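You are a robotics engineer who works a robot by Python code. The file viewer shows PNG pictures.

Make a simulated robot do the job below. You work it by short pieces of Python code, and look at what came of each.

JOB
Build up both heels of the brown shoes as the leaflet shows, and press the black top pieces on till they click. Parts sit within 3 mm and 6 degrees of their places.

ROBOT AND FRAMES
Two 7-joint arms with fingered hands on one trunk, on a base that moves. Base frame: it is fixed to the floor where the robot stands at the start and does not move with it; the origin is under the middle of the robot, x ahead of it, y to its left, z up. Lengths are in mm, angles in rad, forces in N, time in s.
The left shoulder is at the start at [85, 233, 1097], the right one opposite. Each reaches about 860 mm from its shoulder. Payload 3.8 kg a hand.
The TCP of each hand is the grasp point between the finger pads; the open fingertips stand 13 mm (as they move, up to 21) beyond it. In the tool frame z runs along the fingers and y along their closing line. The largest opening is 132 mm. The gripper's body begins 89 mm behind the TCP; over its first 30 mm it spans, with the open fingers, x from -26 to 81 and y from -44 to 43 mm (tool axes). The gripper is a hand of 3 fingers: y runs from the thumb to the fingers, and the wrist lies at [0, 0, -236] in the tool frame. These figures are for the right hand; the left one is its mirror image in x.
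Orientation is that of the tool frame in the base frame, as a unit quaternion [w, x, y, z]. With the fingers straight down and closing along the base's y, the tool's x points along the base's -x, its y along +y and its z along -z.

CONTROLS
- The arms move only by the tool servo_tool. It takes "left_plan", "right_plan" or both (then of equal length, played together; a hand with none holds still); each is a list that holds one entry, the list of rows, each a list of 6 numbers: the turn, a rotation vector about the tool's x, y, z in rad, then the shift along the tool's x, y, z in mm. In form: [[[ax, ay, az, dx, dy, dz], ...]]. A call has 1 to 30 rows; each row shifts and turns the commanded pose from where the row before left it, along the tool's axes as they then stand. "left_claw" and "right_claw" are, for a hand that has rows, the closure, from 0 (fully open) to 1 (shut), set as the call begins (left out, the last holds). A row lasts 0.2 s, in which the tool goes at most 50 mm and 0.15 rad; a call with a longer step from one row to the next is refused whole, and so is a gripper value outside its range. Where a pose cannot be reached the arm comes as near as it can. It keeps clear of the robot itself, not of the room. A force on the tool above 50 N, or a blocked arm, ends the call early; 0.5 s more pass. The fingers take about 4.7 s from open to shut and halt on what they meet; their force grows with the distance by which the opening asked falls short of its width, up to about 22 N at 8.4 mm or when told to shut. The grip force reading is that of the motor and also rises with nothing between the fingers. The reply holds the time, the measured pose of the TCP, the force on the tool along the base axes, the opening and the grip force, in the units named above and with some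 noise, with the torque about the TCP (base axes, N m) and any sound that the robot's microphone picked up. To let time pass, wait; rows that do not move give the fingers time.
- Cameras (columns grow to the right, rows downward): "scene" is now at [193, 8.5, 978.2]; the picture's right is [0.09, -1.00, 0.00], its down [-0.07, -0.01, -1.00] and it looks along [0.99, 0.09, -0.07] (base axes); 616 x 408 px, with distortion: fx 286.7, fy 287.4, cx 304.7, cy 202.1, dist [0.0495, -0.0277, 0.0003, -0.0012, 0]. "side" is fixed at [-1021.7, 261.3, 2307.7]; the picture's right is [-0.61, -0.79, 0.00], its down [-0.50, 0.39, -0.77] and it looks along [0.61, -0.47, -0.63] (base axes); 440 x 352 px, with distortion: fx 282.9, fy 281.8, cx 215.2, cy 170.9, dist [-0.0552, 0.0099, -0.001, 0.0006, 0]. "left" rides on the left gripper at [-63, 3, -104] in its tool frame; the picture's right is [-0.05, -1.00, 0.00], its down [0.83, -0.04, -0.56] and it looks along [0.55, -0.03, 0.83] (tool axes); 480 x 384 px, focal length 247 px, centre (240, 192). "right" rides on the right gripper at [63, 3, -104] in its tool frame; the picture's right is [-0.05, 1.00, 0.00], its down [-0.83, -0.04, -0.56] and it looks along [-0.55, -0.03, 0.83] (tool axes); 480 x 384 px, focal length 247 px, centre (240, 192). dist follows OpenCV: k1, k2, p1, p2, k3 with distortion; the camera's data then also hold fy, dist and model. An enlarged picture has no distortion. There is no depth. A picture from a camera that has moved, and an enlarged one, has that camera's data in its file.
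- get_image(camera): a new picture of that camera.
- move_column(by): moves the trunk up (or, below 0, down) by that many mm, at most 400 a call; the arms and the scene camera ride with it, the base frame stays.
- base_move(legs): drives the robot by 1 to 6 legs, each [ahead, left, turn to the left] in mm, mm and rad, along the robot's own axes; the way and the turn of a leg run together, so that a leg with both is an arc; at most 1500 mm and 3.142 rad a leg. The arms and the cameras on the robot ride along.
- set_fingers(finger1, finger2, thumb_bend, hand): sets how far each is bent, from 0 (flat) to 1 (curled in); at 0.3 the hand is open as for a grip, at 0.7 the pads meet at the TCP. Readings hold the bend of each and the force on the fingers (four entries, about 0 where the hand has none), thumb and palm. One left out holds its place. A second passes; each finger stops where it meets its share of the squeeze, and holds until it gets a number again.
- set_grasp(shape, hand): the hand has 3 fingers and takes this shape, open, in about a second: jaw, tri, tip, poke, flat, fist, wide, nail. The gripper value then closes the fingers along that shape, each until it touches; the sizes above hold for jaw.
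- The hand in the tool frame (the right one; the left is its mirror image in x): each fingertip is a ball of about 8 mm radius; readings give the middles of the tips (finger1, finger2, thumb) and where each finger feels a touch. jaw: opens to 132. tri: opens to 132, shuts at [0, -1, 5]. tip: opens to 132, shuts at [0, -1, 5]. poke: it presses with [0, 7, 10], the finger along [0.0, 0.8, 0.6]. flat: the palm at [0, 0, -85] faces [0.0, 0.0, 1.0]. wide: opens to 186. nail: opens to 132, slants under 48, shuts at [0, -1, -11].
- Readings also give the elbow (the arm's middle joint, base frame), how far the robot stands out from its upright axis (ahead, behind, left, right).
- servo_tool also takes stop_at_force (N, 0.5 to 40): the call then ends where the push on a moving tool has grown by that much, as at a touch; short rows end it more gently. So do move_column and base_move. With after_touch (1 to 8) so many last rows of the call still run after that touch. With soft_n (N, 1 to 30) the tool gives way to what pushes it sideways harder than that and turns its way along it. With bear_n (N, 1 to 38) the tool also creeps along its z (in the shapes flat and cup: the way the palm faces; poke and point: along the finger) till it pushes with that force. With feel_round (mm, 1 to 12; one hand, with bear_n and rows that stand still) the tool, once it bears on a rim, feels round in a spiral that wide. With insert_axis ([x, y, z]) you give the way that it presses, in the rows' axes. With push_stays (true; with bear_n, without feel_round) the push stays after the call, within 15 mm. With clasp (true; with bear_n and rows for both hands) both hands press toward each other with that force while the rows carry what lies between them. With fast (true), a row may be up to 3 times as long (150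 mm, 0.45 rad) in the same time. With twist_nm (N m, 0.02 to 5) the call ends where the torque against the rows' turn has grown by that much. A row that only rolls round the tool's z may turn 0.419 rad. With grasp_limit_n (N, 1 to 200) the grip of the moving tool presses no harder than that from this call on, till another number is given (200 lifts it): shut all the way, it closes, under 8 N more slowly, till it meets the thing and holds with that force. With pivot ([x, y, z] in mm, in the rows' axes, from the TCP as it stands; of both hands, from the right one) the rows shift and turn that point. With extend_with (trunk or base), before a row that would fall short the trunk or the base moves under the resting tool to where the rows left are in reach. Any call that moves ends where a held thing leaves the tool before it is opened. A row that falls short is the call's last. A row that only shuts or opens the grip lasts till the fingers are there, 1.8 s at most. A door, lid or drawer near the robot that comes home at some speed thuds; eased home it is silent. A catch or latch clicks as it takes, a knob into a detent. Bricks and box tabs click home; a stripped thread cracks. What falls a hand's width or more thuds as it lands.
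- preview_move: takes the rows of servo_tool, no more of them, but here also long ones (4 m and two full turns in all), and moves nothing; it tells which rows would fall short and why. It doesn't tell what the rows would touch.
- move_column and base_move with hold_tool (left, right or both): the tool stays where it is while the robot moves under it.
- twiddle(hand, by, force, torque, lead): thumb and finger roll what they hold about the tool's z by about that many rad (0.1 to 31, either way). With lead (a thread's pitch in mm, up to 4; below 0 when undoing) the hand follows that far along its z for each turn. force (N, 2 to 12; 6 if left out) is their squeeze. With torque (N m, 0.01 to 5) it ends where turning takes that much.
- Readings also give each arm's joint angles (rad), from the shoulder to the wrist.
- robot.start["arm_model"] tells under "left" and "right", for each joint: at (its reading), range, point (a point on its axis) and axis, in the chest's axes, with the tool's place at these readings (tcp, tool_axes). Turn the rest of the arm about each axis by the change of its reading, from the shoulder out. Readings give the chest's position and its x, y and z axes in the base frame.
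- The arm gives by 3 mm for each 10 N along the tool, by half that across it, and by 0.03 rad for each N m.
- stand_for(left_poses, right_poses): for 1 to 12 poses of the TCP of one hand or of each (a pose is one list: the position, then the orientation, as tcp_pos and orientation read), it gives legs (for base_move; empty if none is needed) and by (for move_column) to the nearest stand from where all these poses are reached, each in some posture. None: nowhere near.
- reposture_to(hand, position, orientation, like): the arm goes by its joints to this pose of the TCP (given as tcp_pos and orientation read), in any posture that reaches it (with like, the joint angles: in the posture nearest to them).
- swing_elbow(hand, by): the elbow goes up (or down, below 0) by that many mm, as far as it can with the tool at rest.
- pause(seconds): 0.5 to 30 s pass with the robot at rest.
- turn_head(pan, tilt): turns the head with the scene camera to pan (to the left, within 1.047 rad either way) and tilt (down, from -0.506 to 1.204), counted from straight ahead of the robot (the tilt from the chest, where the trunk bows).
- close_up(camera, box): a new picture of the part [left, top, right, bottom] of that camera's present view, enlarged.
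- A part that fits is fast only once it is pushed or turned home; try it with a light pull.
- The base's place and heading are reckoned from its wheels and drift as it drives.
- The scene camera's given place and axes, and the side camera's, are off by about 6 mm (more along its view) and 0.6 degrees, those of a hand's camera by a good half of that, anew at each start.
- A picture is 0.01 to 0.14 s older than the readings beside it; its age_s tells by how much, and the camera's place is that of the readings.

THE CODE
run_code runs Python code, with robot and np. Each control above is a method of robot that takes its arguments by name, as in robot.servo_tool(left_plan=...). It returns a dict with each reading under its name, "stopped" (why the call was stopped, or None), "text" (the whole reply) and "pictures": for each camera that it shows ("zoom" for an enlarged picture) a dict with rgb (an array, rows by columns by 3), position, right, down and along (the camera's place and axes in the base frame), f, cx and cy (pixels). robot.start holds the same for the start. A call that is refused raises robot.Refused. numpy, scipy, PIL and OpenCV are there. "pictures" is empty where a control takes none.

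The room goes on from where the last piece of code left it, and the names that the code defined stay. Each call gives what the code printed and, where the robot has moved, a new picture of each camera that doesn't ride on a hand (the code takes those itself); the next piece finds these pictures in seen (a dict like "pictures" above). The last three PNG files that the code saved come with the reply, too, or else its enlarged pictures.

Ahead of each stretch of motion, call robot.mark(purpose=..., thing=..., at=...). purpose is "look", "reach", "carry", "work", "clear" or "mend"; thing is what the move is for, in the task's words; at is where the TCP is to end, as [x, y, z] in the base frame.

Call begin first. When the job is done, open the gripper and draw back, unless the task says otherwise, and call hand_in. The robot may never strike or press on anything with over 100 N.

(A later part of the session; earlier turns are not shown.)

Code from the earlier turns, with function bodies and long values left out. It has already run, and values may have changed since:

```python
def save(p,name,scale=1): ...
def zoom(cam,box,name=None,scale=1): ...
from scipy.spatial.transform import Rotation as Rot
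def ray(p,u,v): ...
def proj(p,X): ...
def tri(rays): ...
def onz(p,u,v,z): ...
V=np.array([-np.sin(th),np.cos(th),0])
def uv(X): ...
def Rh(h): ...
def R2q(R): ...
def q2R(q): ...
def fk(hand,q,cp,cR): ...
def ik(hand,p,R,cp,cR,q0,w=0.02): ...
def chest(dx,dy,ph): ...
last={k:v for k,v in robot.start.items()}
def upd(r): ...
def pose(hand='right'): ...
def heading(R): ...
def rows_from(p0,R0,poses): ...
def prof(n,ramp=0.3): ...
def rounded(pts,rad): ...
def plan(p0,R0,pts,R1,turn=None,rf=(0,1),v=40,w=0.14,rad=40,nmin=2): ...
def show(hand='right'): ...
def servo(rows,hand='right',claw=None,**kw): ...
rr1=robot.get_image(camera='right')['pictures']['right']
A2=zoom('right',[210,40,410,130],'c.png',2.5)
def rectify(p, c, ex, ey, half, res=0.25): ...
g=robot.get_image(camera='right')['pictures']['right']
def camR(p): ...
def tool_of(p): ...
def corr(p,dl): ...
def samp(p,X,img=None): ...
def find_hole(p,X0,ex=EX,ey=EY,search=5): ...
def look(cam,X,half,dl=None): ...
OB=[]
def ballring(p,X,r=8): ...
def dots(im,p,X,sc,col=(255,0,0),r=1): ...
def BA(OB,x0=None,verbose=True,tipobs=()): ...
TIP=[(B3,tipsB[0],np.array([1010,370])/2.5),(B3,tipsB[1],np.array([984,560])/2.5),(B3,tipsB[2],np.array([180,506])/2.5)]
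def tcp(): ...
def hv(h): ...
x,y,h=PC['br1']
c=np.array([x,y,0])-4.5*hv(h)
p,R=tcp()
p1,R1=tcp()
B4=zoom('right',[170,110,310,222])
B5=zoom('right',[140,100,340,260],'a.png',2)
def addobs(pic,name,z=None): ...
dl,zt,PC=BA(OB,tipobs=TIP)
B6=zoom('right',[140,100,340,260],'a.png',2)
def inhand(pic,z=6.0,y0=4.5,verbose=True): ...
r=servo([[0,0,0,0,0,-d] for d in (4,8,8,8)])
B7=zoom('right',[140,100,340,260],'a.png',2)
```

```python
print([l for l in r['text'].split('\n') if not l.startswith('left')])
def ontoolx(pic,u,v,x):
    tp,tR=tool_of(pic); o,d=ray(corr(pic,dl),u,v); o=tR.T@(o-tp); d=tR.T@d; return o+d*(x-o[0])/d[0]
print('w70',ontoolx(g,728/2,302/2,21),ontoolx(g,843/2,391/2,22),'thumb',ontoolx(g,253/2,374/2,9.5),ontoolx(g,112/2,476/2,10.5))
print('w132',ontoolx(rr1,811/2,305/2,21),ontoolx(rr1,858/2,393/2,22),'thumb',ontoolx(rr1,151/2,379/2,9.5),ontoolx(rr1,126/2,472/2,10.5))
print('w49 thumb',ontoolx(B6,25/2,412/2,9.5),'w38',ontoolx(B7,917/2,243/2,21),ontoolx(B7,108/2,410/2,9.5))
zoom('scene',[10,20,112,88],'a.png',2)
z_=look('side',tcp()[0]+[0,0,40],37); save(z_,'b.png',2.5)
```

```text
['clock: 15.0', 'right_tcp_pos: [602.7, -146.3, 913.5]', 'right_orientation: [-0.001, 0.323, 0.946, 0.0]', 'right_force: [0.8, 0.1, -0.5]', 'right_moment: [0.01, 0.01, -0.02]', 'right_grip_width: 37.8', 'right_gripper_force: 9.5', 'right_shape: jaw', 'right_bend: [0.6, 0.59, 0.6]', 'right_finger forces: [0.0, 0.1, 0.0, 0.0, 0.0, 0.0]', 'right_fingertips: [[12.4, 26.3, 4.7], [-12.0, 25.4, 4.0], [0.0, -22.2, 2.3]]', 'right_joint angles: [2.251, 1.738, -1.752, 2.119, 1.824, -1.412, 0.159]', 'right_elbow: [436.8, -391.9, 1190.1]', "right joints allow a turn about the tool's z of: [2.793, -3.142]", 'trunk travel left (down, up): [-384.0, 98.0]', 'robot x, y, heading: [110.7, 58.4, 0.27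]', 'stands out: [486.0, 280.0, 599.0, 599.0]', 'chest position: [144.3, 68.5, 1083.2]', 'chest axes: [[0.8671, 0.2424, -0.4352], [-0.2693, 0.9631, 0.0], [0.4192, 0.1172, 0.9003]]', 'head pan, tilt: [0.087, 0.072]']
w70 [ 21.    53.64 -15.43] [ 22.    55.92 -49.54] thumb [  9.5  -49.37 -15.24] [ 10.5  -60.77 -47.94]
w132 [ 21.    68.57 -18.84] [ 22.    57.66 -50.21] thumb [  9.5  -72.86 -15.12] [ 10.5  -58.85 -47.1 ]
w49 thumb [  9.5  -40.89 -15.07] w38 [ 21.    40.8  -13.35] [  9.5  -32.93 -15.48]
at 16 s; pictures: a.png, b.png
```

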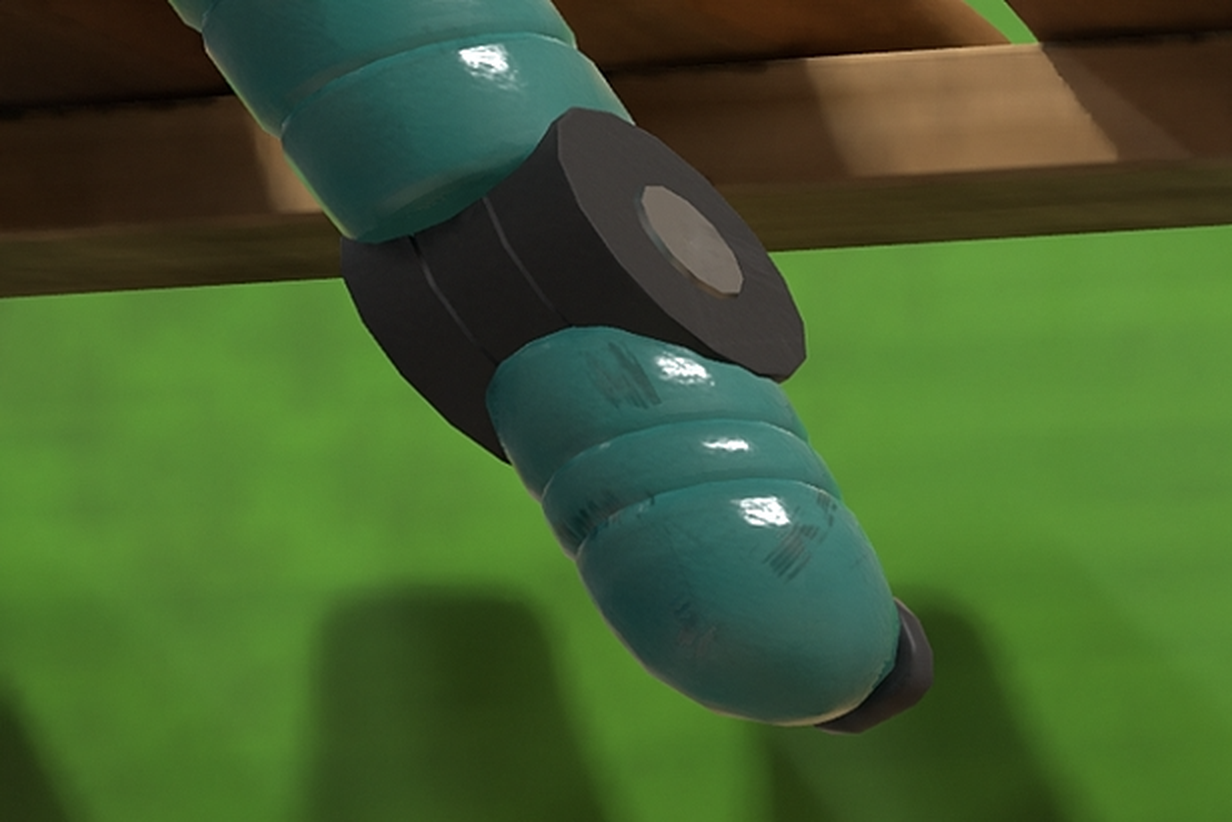

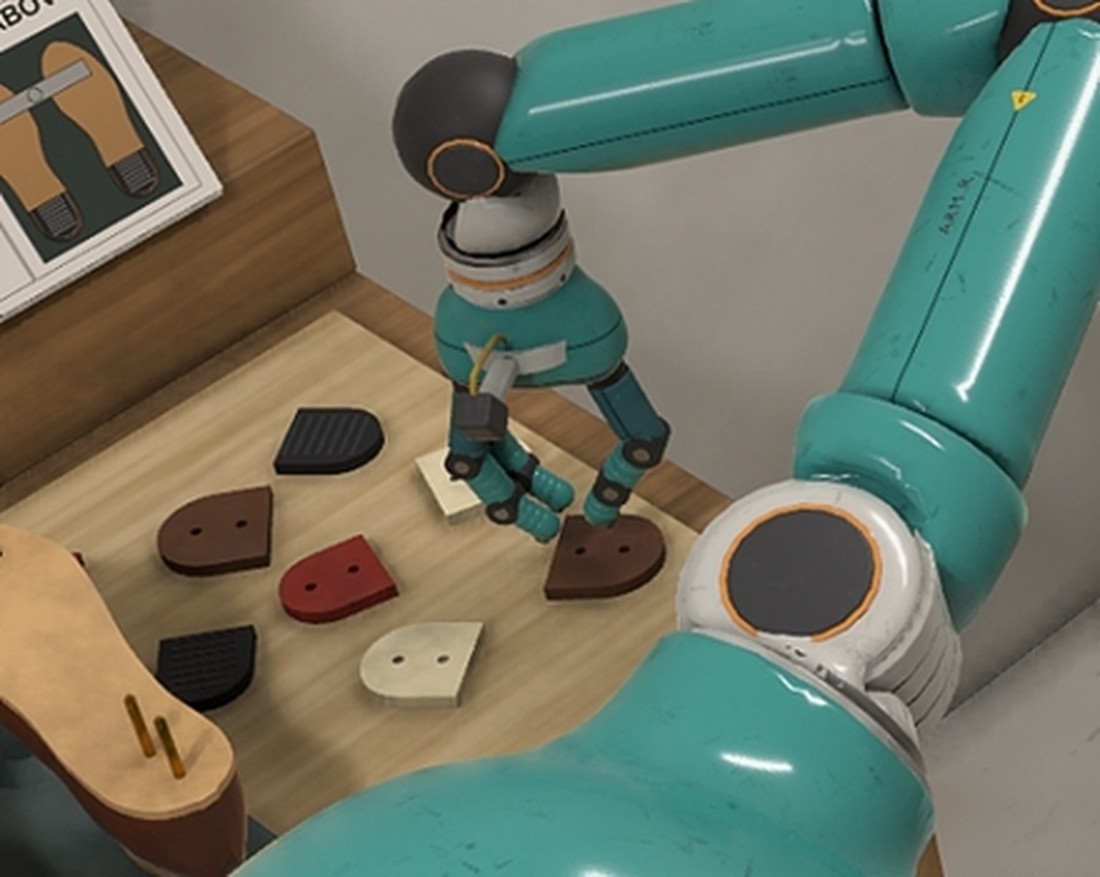

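```python
q=corr(B7,dl)
f,_,_=find_hole(q,onz(q,510/2,257/2,zt[0]),search=2); r_,_,_=find_hole(q,onz(q,344/2,273/2,zt[0]),search=2)
h=np.degrees(np.arctan2(*(f-r_)[1::-1])); print((f+r_)/2,np.linalg.norm(f-r_),h)
c=(f+r_)/2-3.8*hv(h); c[2]=0
def Rt(h,t=1.2): return Rh(h)@Rot.from_rotvec([-np.radians(t),0,0]).as_matrix()
print((Rt(h)@[0,-44,0])[2])
robot.mark(purpose='mend',thing='brown heel piece',at=[float(c[0]),float(c[1]),886])
p,R=tcp()
r=servo(plan(p,R,[c+[0,0,898]],Rt(h),v=5,nmin=5),claw=1-65/132)
r=servo([[0,0,0,0,0,2]]*8,stop_at_force=5)
print(tcp()[0],c,r['right_finger forces'],r['right_fingertips'],r.get('right_touch'))
B8=zoom('right',[140,100,340,260],'a.png',2); inhand(B8)
```

```text
[ 600.25 -151.1   881.41] 21.990520294949306 54.946994121969794
-0.9214664748677062
right t 17.5 p [ 597.1 -154.9  897. ] hd 55.09 tilt [0.92 1.03] F [-0.2, -0.4, -0.3] M [0.0, -0.01, -0.01] w 64.4 gf 0.0 stop: None
right t 19.6 p [ 597.2 -154.6  886. ] hd 55.20 tilt [1.11 0.85] F [0.1, 0.1, 2.2] M [-0.07, -0.01, -0.04] w 64.6 gf 0.1 stop: stopped in row 8 (right hand): the force on the tool changed by as much as was asked; the commanded pose now lies on the row's line, as far along as the tool got
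[ 597.66 -154.89  885.97] [ 598.07 -154.21    0.  ] [0.0, 0.1, 0.0, 0.1, 1.1, 0.0] [[11.9, 39.8, 4.6], [-12.0, 40.1, 4.5], [0.3, -41.9, 4.0]] [None, None, [4.1, -46.0, 14.2]]
in hand [0.74 3.48 6.  ] sp 22.02 ang 0.59 scaled [0.79 3.48 5.91] rad 2.73 e 0.03
at 20 s; pictures: scene, side, a.png
```

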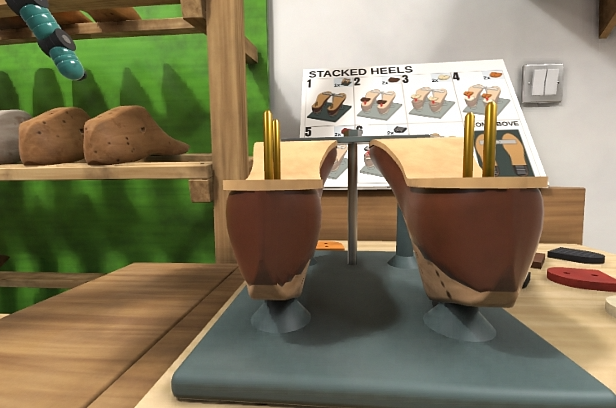

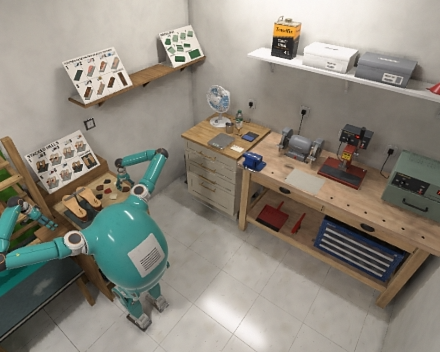

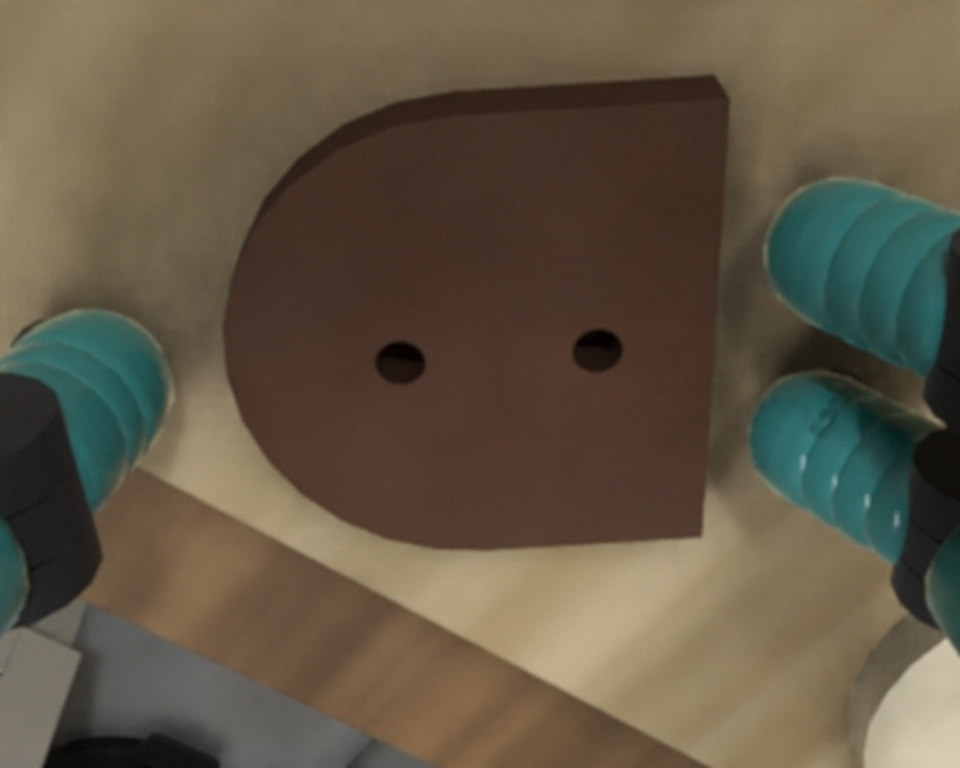

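```python
def info(r): print('   tcp',tcp()[0],'ff',r['right_finger forces'],'tips',r['right_fingertips'],'touch',r.get('right_touch'),'mean',r.get('right_mean force'),[l for l in r['text'].split('\n') if not l.startswith(('left_','right_','clock','trunk','robot x','stands','chest','head','right joints'))])
r=servo([[0,0,0,0,0,0]]*3,claw=1,grasp_limit_n=4,bear_n=4); info(r)
B9=zoom('right',[140,100,340,260],'a.png',2); inhand(B9)
r=servo([[0,0,0,0,0,-3],[0,0,0,0,0,-3]]); info(r)
B10=zoom('right',[140,100,340,260],'b.png',2); inhand(B10)
r=upd(robot.pause(seconds=1.5)); show(); info(r)
B11=zoom('right',[140,100,340,260],'c.png',2); inhand(B11)
```

```text
right t 21.6 p [ 596.8 -155.   886. ] hd 55.09 tilt [1.   0.89] F [-0.3, -0.4, 4.5] M [-0.1, 0.1, 0.03] w 50.5 gf 4.1 stop: None
   tcp [ 597.25 -155.17  885.98] ff [1.7, 1.6, 0.1, 0.0, 6.8, 0.0] tips [[11.7, 32.3, 5.0], [-12.4, 32.5, 4.7], [-0.2, -35.8, 3.9]] touch [[11.5, 25.2, 7.1], [-11.0, 25.4, 7.3], [1.6, -34.6, 9.3]] mean [-0.7, -1.06, 3.88] []
in hand [0.69 1.2  6.  ] sp 22.04 ang 0.31 scaled [0.8  1.21 5.81] rad 2.73 e 0.03
right t 22.4 p [ 596.6 -153.6  891.3] hd 54.98 tilt [1.25 0.93] F [0.1, 0.4, 0.2] M [-0.01, 0.0, 0.03] w 50.0 gf 3.8 stop: None
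   tcp [ 597.66 -154.1   891.87] ff [1.8, 1.4, 0.0, 0.0, 3.5, 0.1] tips [[11.7, 32.3, 5.0], [-12.4, 32.5, 4.7], [-0.2, -35.8, 3.9]] touch [[12.3, 26.4, 7.4], [-11.6, 26.0, 7.7], [0.0, -29.3, 8.0]] mean None []
in hand [0.86 1.33 6.  ] sp 21.97 ang 0.31 scaled [0.76 1.32 6.17] rad 2.72 e 0.03
right t 23.9 p [ 596.7 -153.7  891.2] hd 54.98 tilt [1.25 0.93] F [-0.4, -0.2, -0.1] M [-0.01, 0.01, -0.03] w 50.0 gf 4.0 stop: None
   tcp [ 597.75 -154.23  891.87] ff [1.8, 1.5, 0.0, 0.1, 3.5, 0.0] tips [[11.7, 32.3, 5.0], [-12.4, 32.5, 4.7], [-0.2, -35.8, 3.9]] touch [[11.7, 25.5, 8.1], [-10.8, 25.4, 8.0], [-0.1, -28.7, 6.6]] mean [0.11, 0.03, -0.01] []
in hand [0.86 1.32 6.  ] sp 21.97 ang 0.29 scaled [0.76 1.32 6.18] rad 2.72 e 0.03
at 24 s; pictures: scene, side, a.png, b.png, c.png
```

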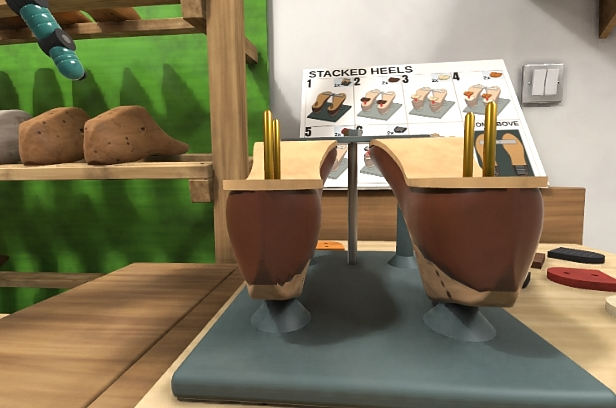

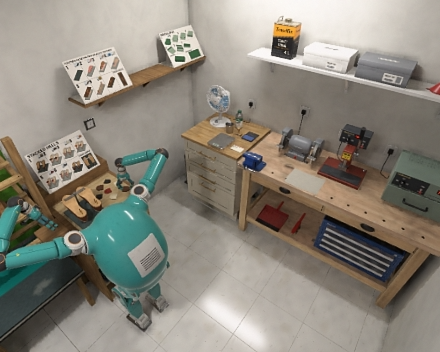

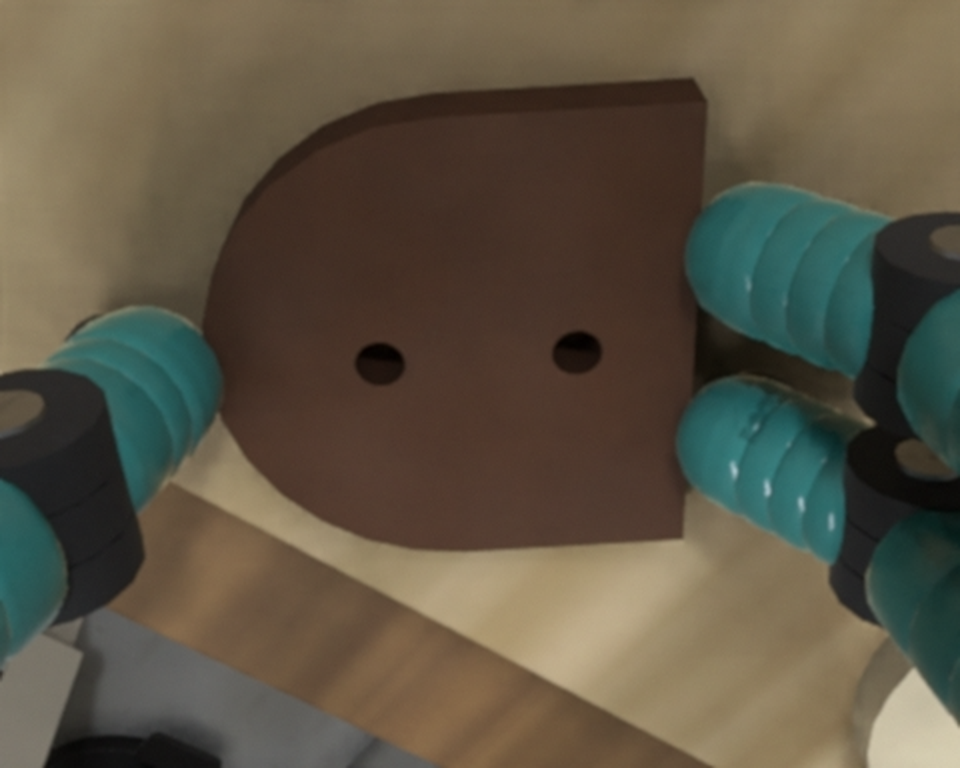

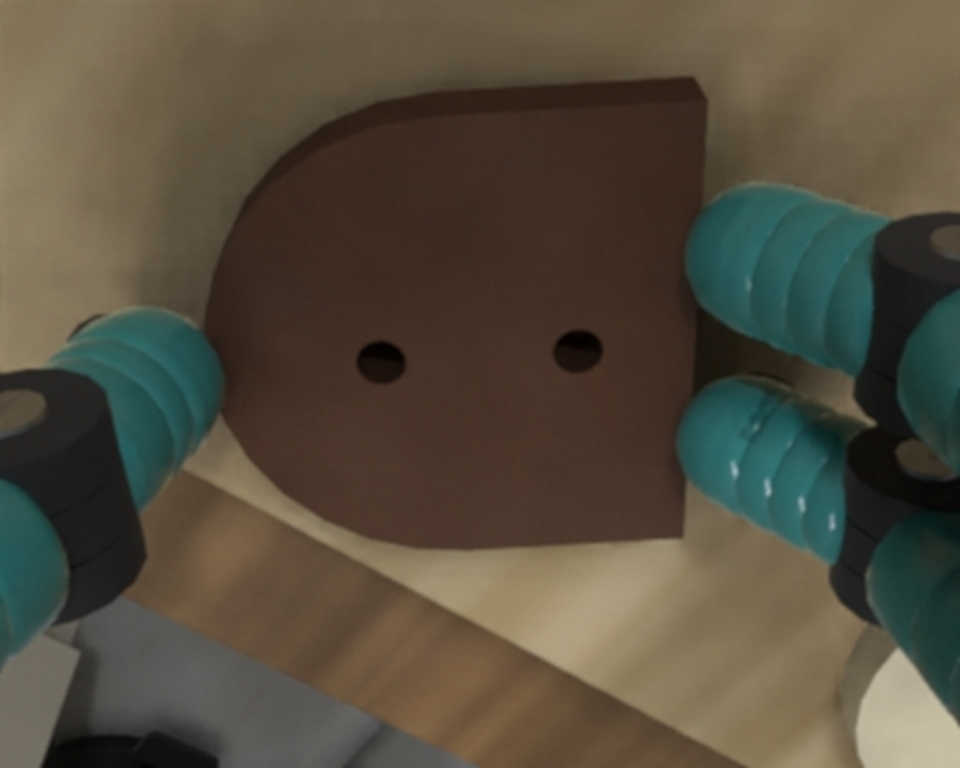

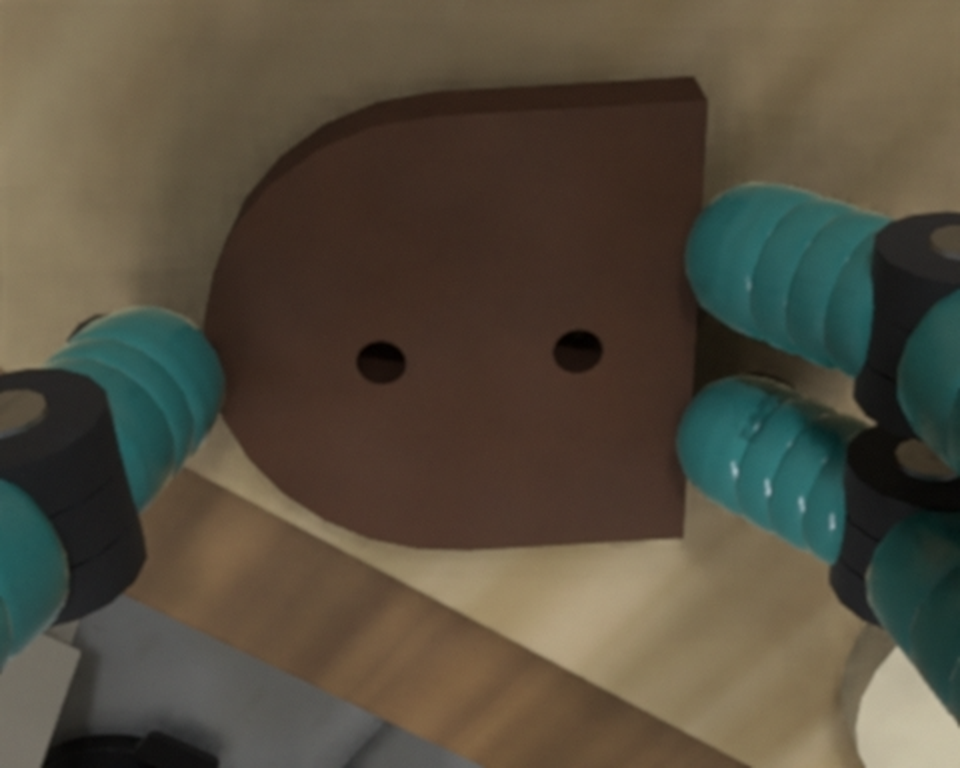

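```python
q=corr(A2,dl)
for k,u in {'Rr':(577,565),'Rf':(569,667),'Lr':(1097,535),'Lf':(1068,637)}.items(): print(k,onz(q,u[0]/2.5,u[1]/2.5,1015))
cR_=(onz(q,577/2.5,565/2.5,1015)+onz(q,569/2.5,667/2.5,1015))/2
p,R=tcp(); RzD=lambda a:Rot.from_rotvec([0,0,np.radians(a)]).as_matrix()
Rg=RzD(15.3-heading(R))@tool_of(B9)[1]
tgt=cR_-45*V; tgt[2]=1045
rows=plan(p,R,[p+[0,0,70],tgt-60*V,tgt],Rg,v=25,rad=60)
print(len(rows),robot.preview_move(right_plan=[rows])['text'])
robot.mark(purpose='carry',thing='brown heel piece',at=[float(cR_[0]),float(cR_[1]),995])
r=servo(rows); info(r)
C1=zoom('right',[140,100,340,260]); inhand(C1)
C1p=look('right',cR_,55,dl); save(C1p,'a.png',2)
C1s=look('scene',tgt+[-5,20,-20],75); save(C1s,'b.png',2)
C1l=look('left',tgt+[0,0,-25],40); save(C1l,'c.png',2.5)
```

```text
Rr [ 466.5    87.63 1015.  ]
Rf [ 487.74   93.77 1015.  ]
Lr [ 436.89  194.89 1015.  ]
Lf [ 457.83  200.42 1015.  ]
17 every row is in reach
right fingertips at the last pose, as now bent (base frame): [[517.0, 67.0, 1040.0], [523.0, 43.0, 1041.0], [454.0, 37.0, 1040.0]]
right t 24.9 p [ 595.7 -154.3  934.2] hd 49.61 tilt [0.79 0.81] F [0.1, 0.2, -0.6] M [-0.02, 0.0, 0.03] w 32.6 gf 0.0 stop: stopped in row 4 (right hand): the held thing left the tool; the commanded pose is now the measured one
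   tcp [ 597.38 -152.2   935.38] ff [0.0, 0.1, 0.1, 0.0, 0.0, 0.0] tips [[12.2, 23.8, 5.8], [-11.7, 25.0, 5.2], [0.4, -26.6, 5.1]] touch None mean None ['stopped in row 4 (right hand): the held thing left the tool; the commanded pose is now the measured one']
in hand [3.28 7.01 6.  ] sp 15.72 ang 2.38 scaled [-21.84   7.98  52.09] rad 3.22 e 0.78
at 26 s; pictures: scene, side, a.png, b.png, c.png
```

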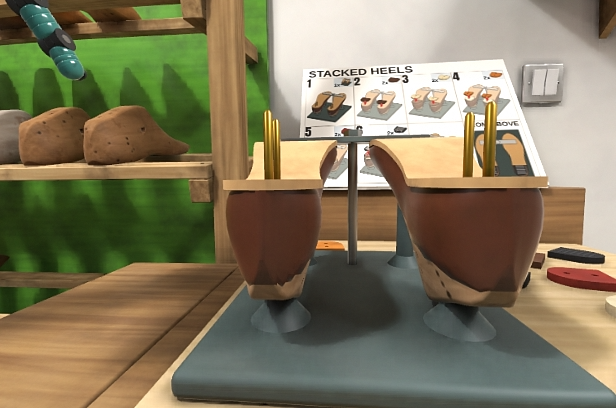

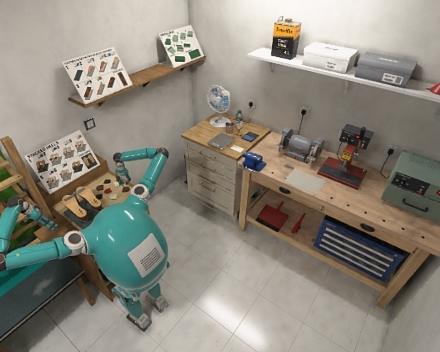

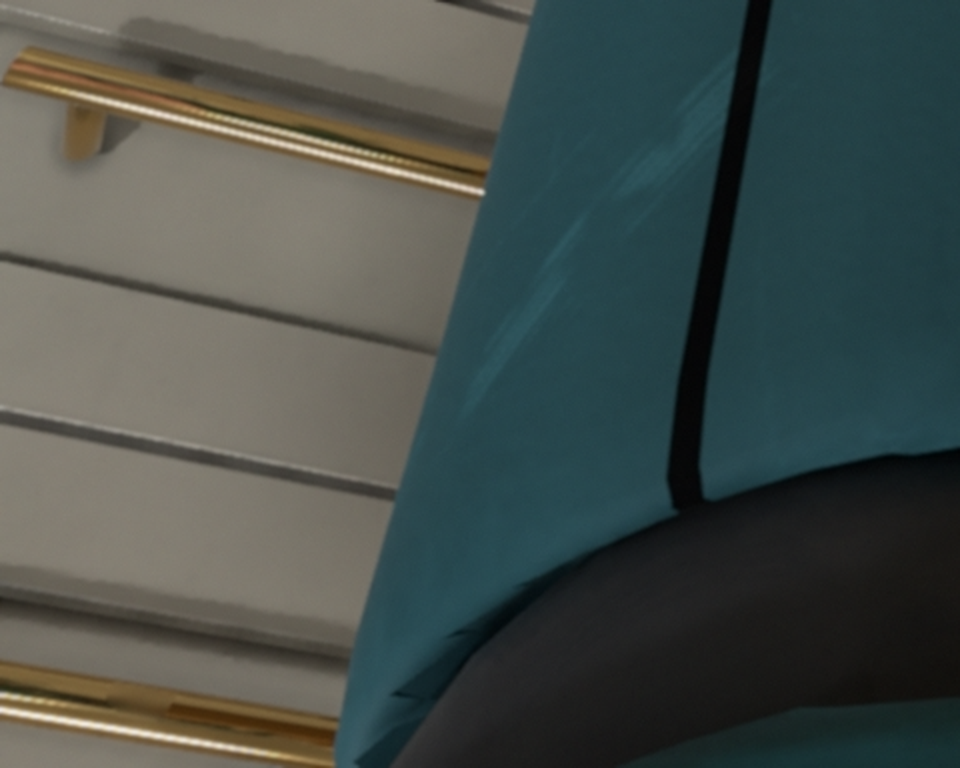

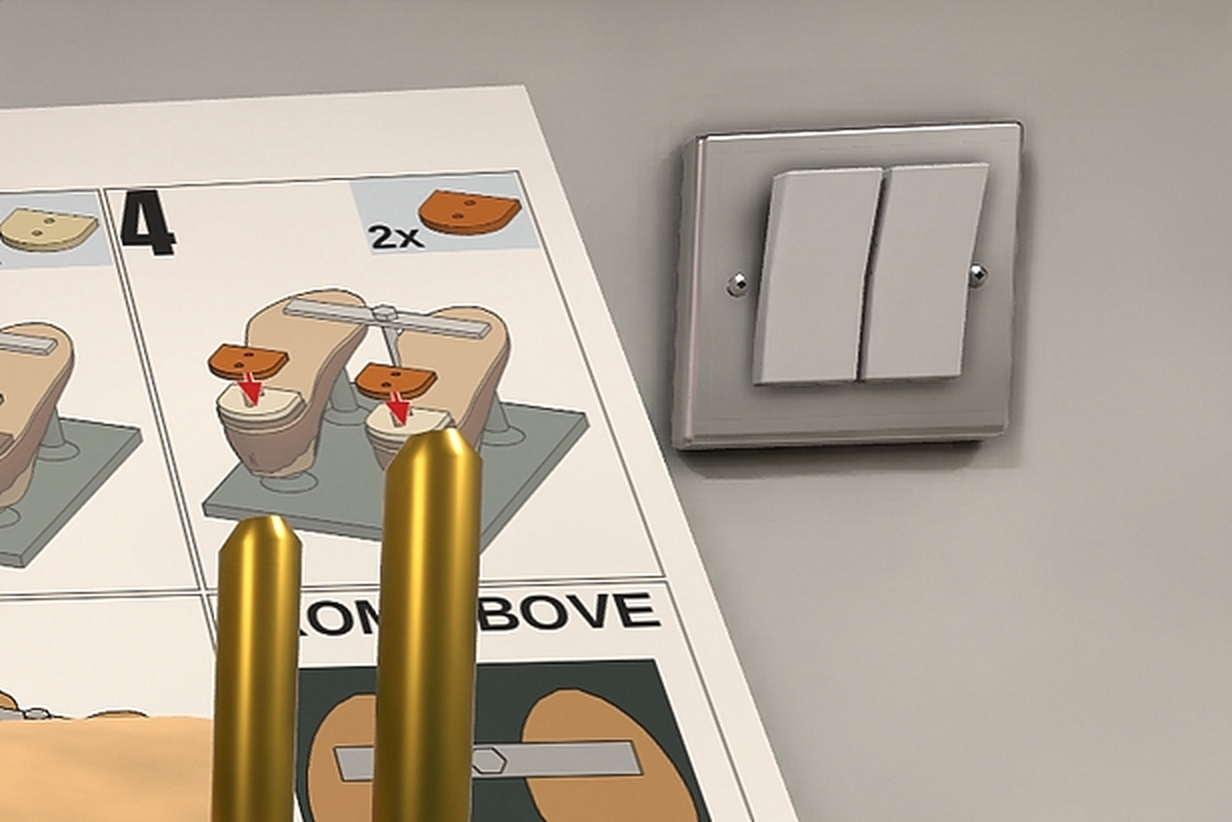

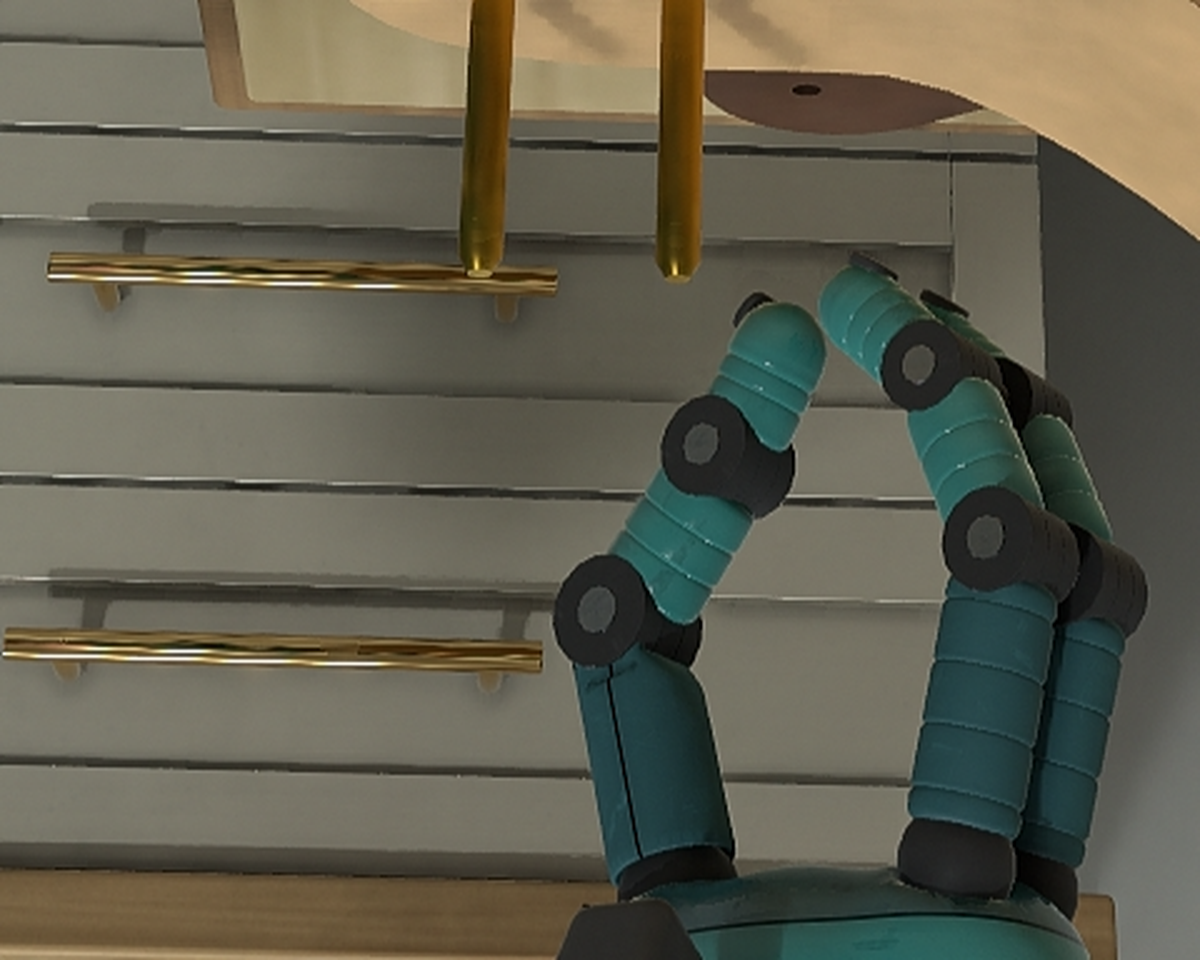

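```python
robot.mark(purpose='mend',thing='brown heel piece',at=[598,-154,886])
r=upd(robot.set_grasp(shape='nail',hand='right')); show(); info(r)
r=servo([[0,0,0,0,0,0]]*2,claw=1-62/132,grasp_limit_n=10); info(r)
g=robot.get_image(camera='right')['pictures']['right']; save(g,'a.png',2)
z_=look('left',tcp()[0]+[0,0,30],40); save(z_,'c.png',2.5)
```

```text
right t 26.8 p [ 595.9 -154.3  934.1] hd 49.65 tilt [1.04 0.84] F [0.3, 0.1, 0.3] M [-0.06, -0.01, -0.04] w 132.0 gf 0.2 stop: None
   tcp [ 597.19 -152.31  935.49] ff [0.0, 0.1, 0.0, 0.1, 0.1, 0.0] tips [[12.6, 69.8, 7.5], [-11.5, 70.6, 6.6], [-0.1, -71.0, 5.7]] touch None mean None []
right t 28.8 p [ 595.9 -154.3  934.1] hd 49.65 tilt [1.04 0.84] F [0.0, -1.3, 0.5] M [0.02, -0.04, 0.04] w 62.8 gf 0.0 stop: None
   tcp [ 597.19 -152.29  935.48] ff [0.1, 0.0, 0.1, 0.0, 0.0, 0.1] tips [[12.0, 36.9, -0.5], [-11.7, 37.2, -0.7], [0.2, -38.3, -1.5]] touch None mean [0.09, 0.13, 0.1] []
at 29 s; pictures: scene, side, a.png, c.png
```

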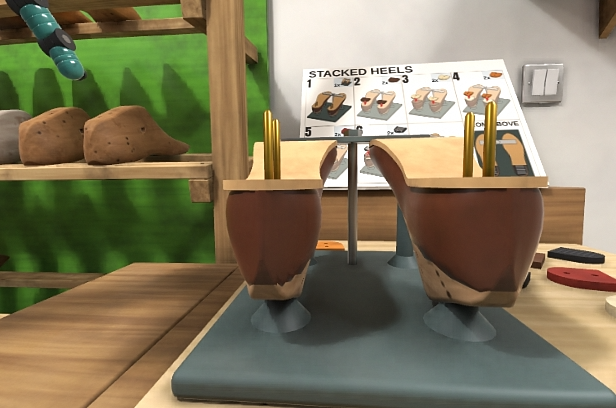

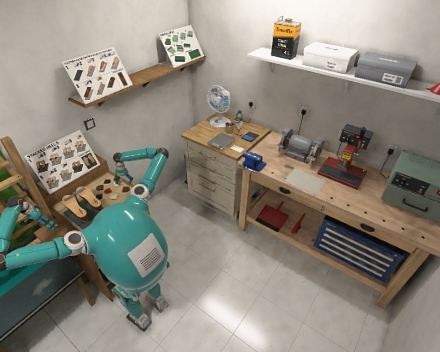

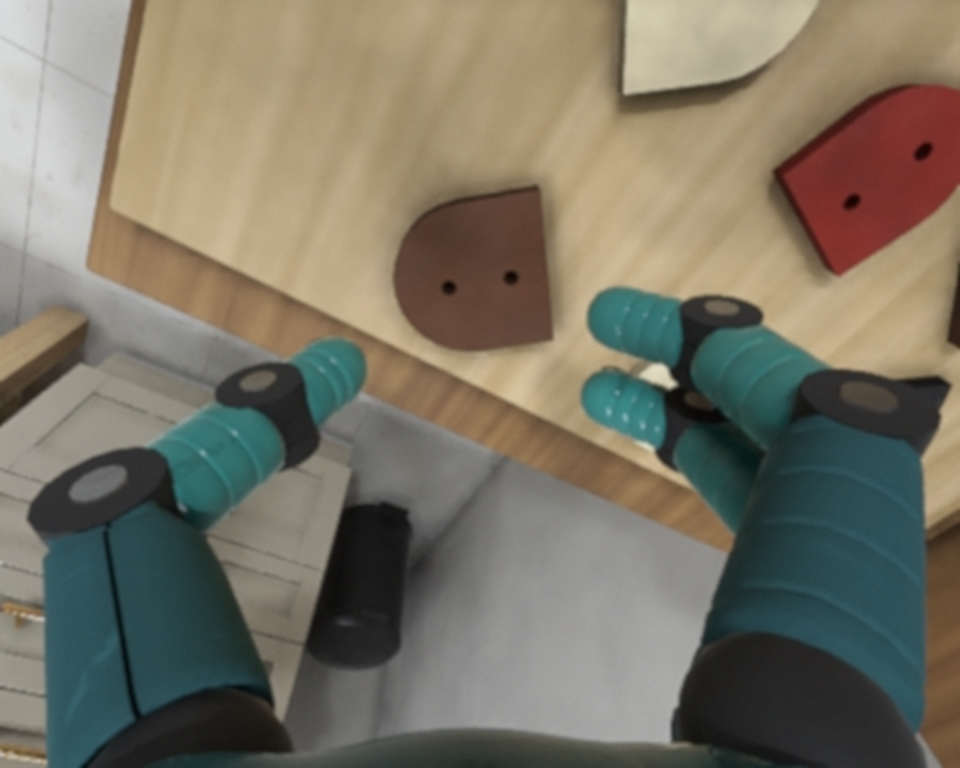

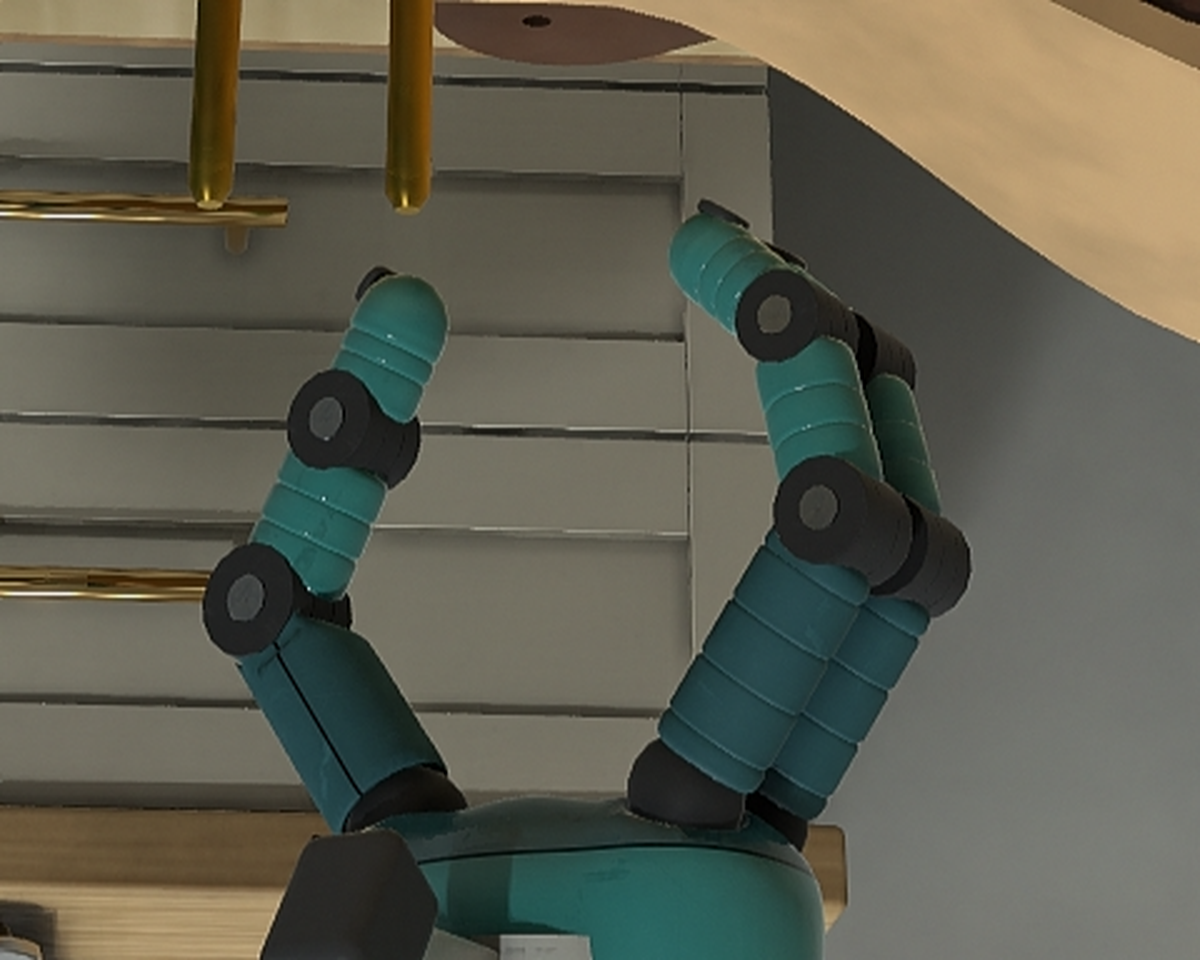

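```python
print(last['right_bend'],ontoolx(g,721/2,307/2,21),ontoolx(g,868/2,398/2,22),'thumb',ontoolx(g,258/2,380/2,9.5),ontoolx(g,99/2,483/2,10.5))
r=upd(robot.set_fingers(finger1=0.78,finger2=0.78,thumb_bend=0.3,hand='right')); show(); info(r); print(last['right_bend'])
g=robot.get_image(camera='right')['pictures']['right']; save(g,'a.png',2)
z_=look('left',tcp()[0]+[-15,-15,30],40); save(z_,'c.png',2.5)
```

```text
[0.53, 0.54, 0.42] [ 21.    51.34 -17.56] [ 22.    58.25 -51.53] thumb [  9.5  -47.23 -17.91] [ 10.5  -62.   -49.51]
right t 30.1 p [ 595.9 -154.3  934.1] hd 49.65 tilt [1.04 0.84] F [0.7, 0.3, -1.4] M [0.03, 0.01, 0.0] w 47.4 gf 0.0 stop: None
   tcp [ 597.19 -152.29  935.48] ff [0.1, 0.1, 0.0, 0.1, 0.0, 0.1] tips [[11.8, 23.9, 2.3], [-11.7, 23.5, 2.3], [0.3, -37.3, 3.5]] touch None mean [-0.01, -0.28, 0.01] []
[0.61, 0.61, 0.51]
at 30 s; pictures: scene, side, a.png, c.png
```

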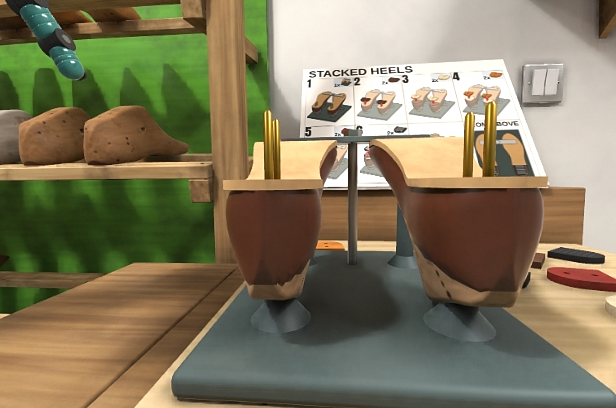

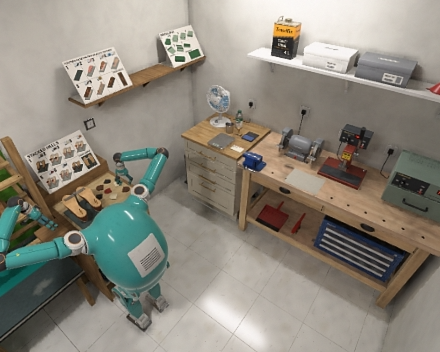

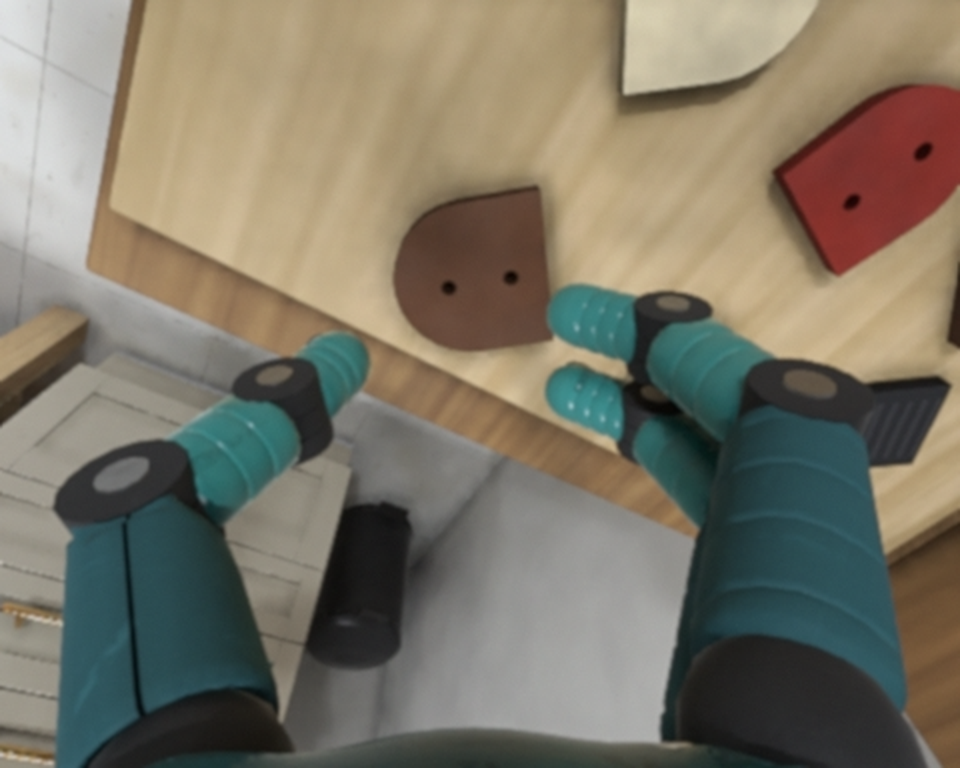

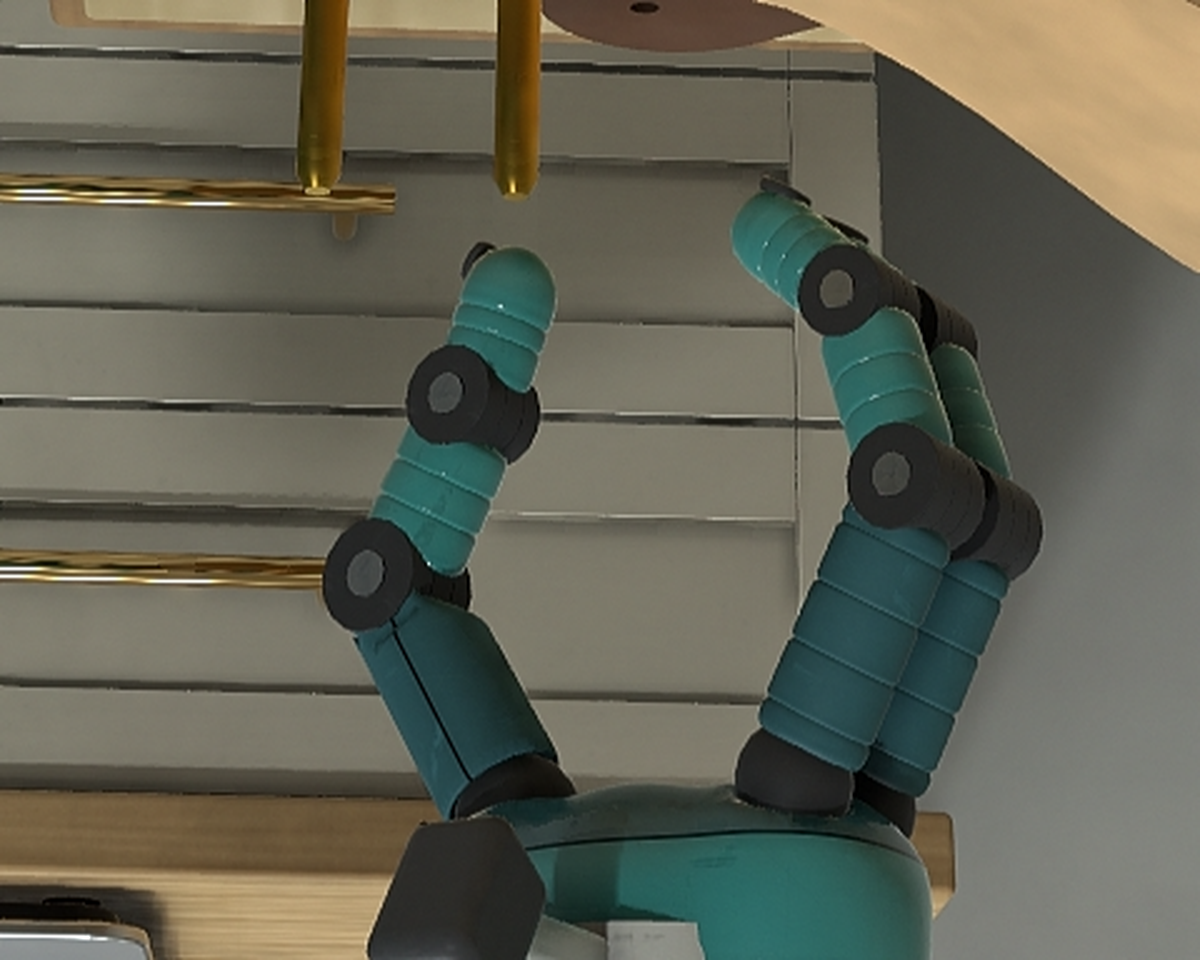

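```python
r=upd(robot.pause(seconds=2)); show(); info(r); print(last['right_bend'])
g=robot.get_image(camera='right')['pictures']['right']; save(g,'a.png',2)
z_=look('left',tcp()[0]+[-15,-15,30],40); save(z_,'c.png',2.5)
```

```text
right t 32.1 p [ 595.9 -154.3  934.1] hd 49.65 tilt [1.04 0.84] F [-0.8, 0.4, 0.7] M [0.01, 0.01, 0.03] w 37.0 gf 0.1 stop: None
   tcp [ 597.19 -152.29  935.48] ff [0.1, 0.0, 0.1, 0.1, 0.1, 0.0] tips [[12.2, -5.2, -5.2], [-12.2, -4.9, -4.7], [-0.2, -54.0, 7.2]] touch None mean [-0.05, -0.09, -0.07] []
[0.78, 0.78, 0.51]
at 32 s; pictures: scene, side, a.png, c.png
```

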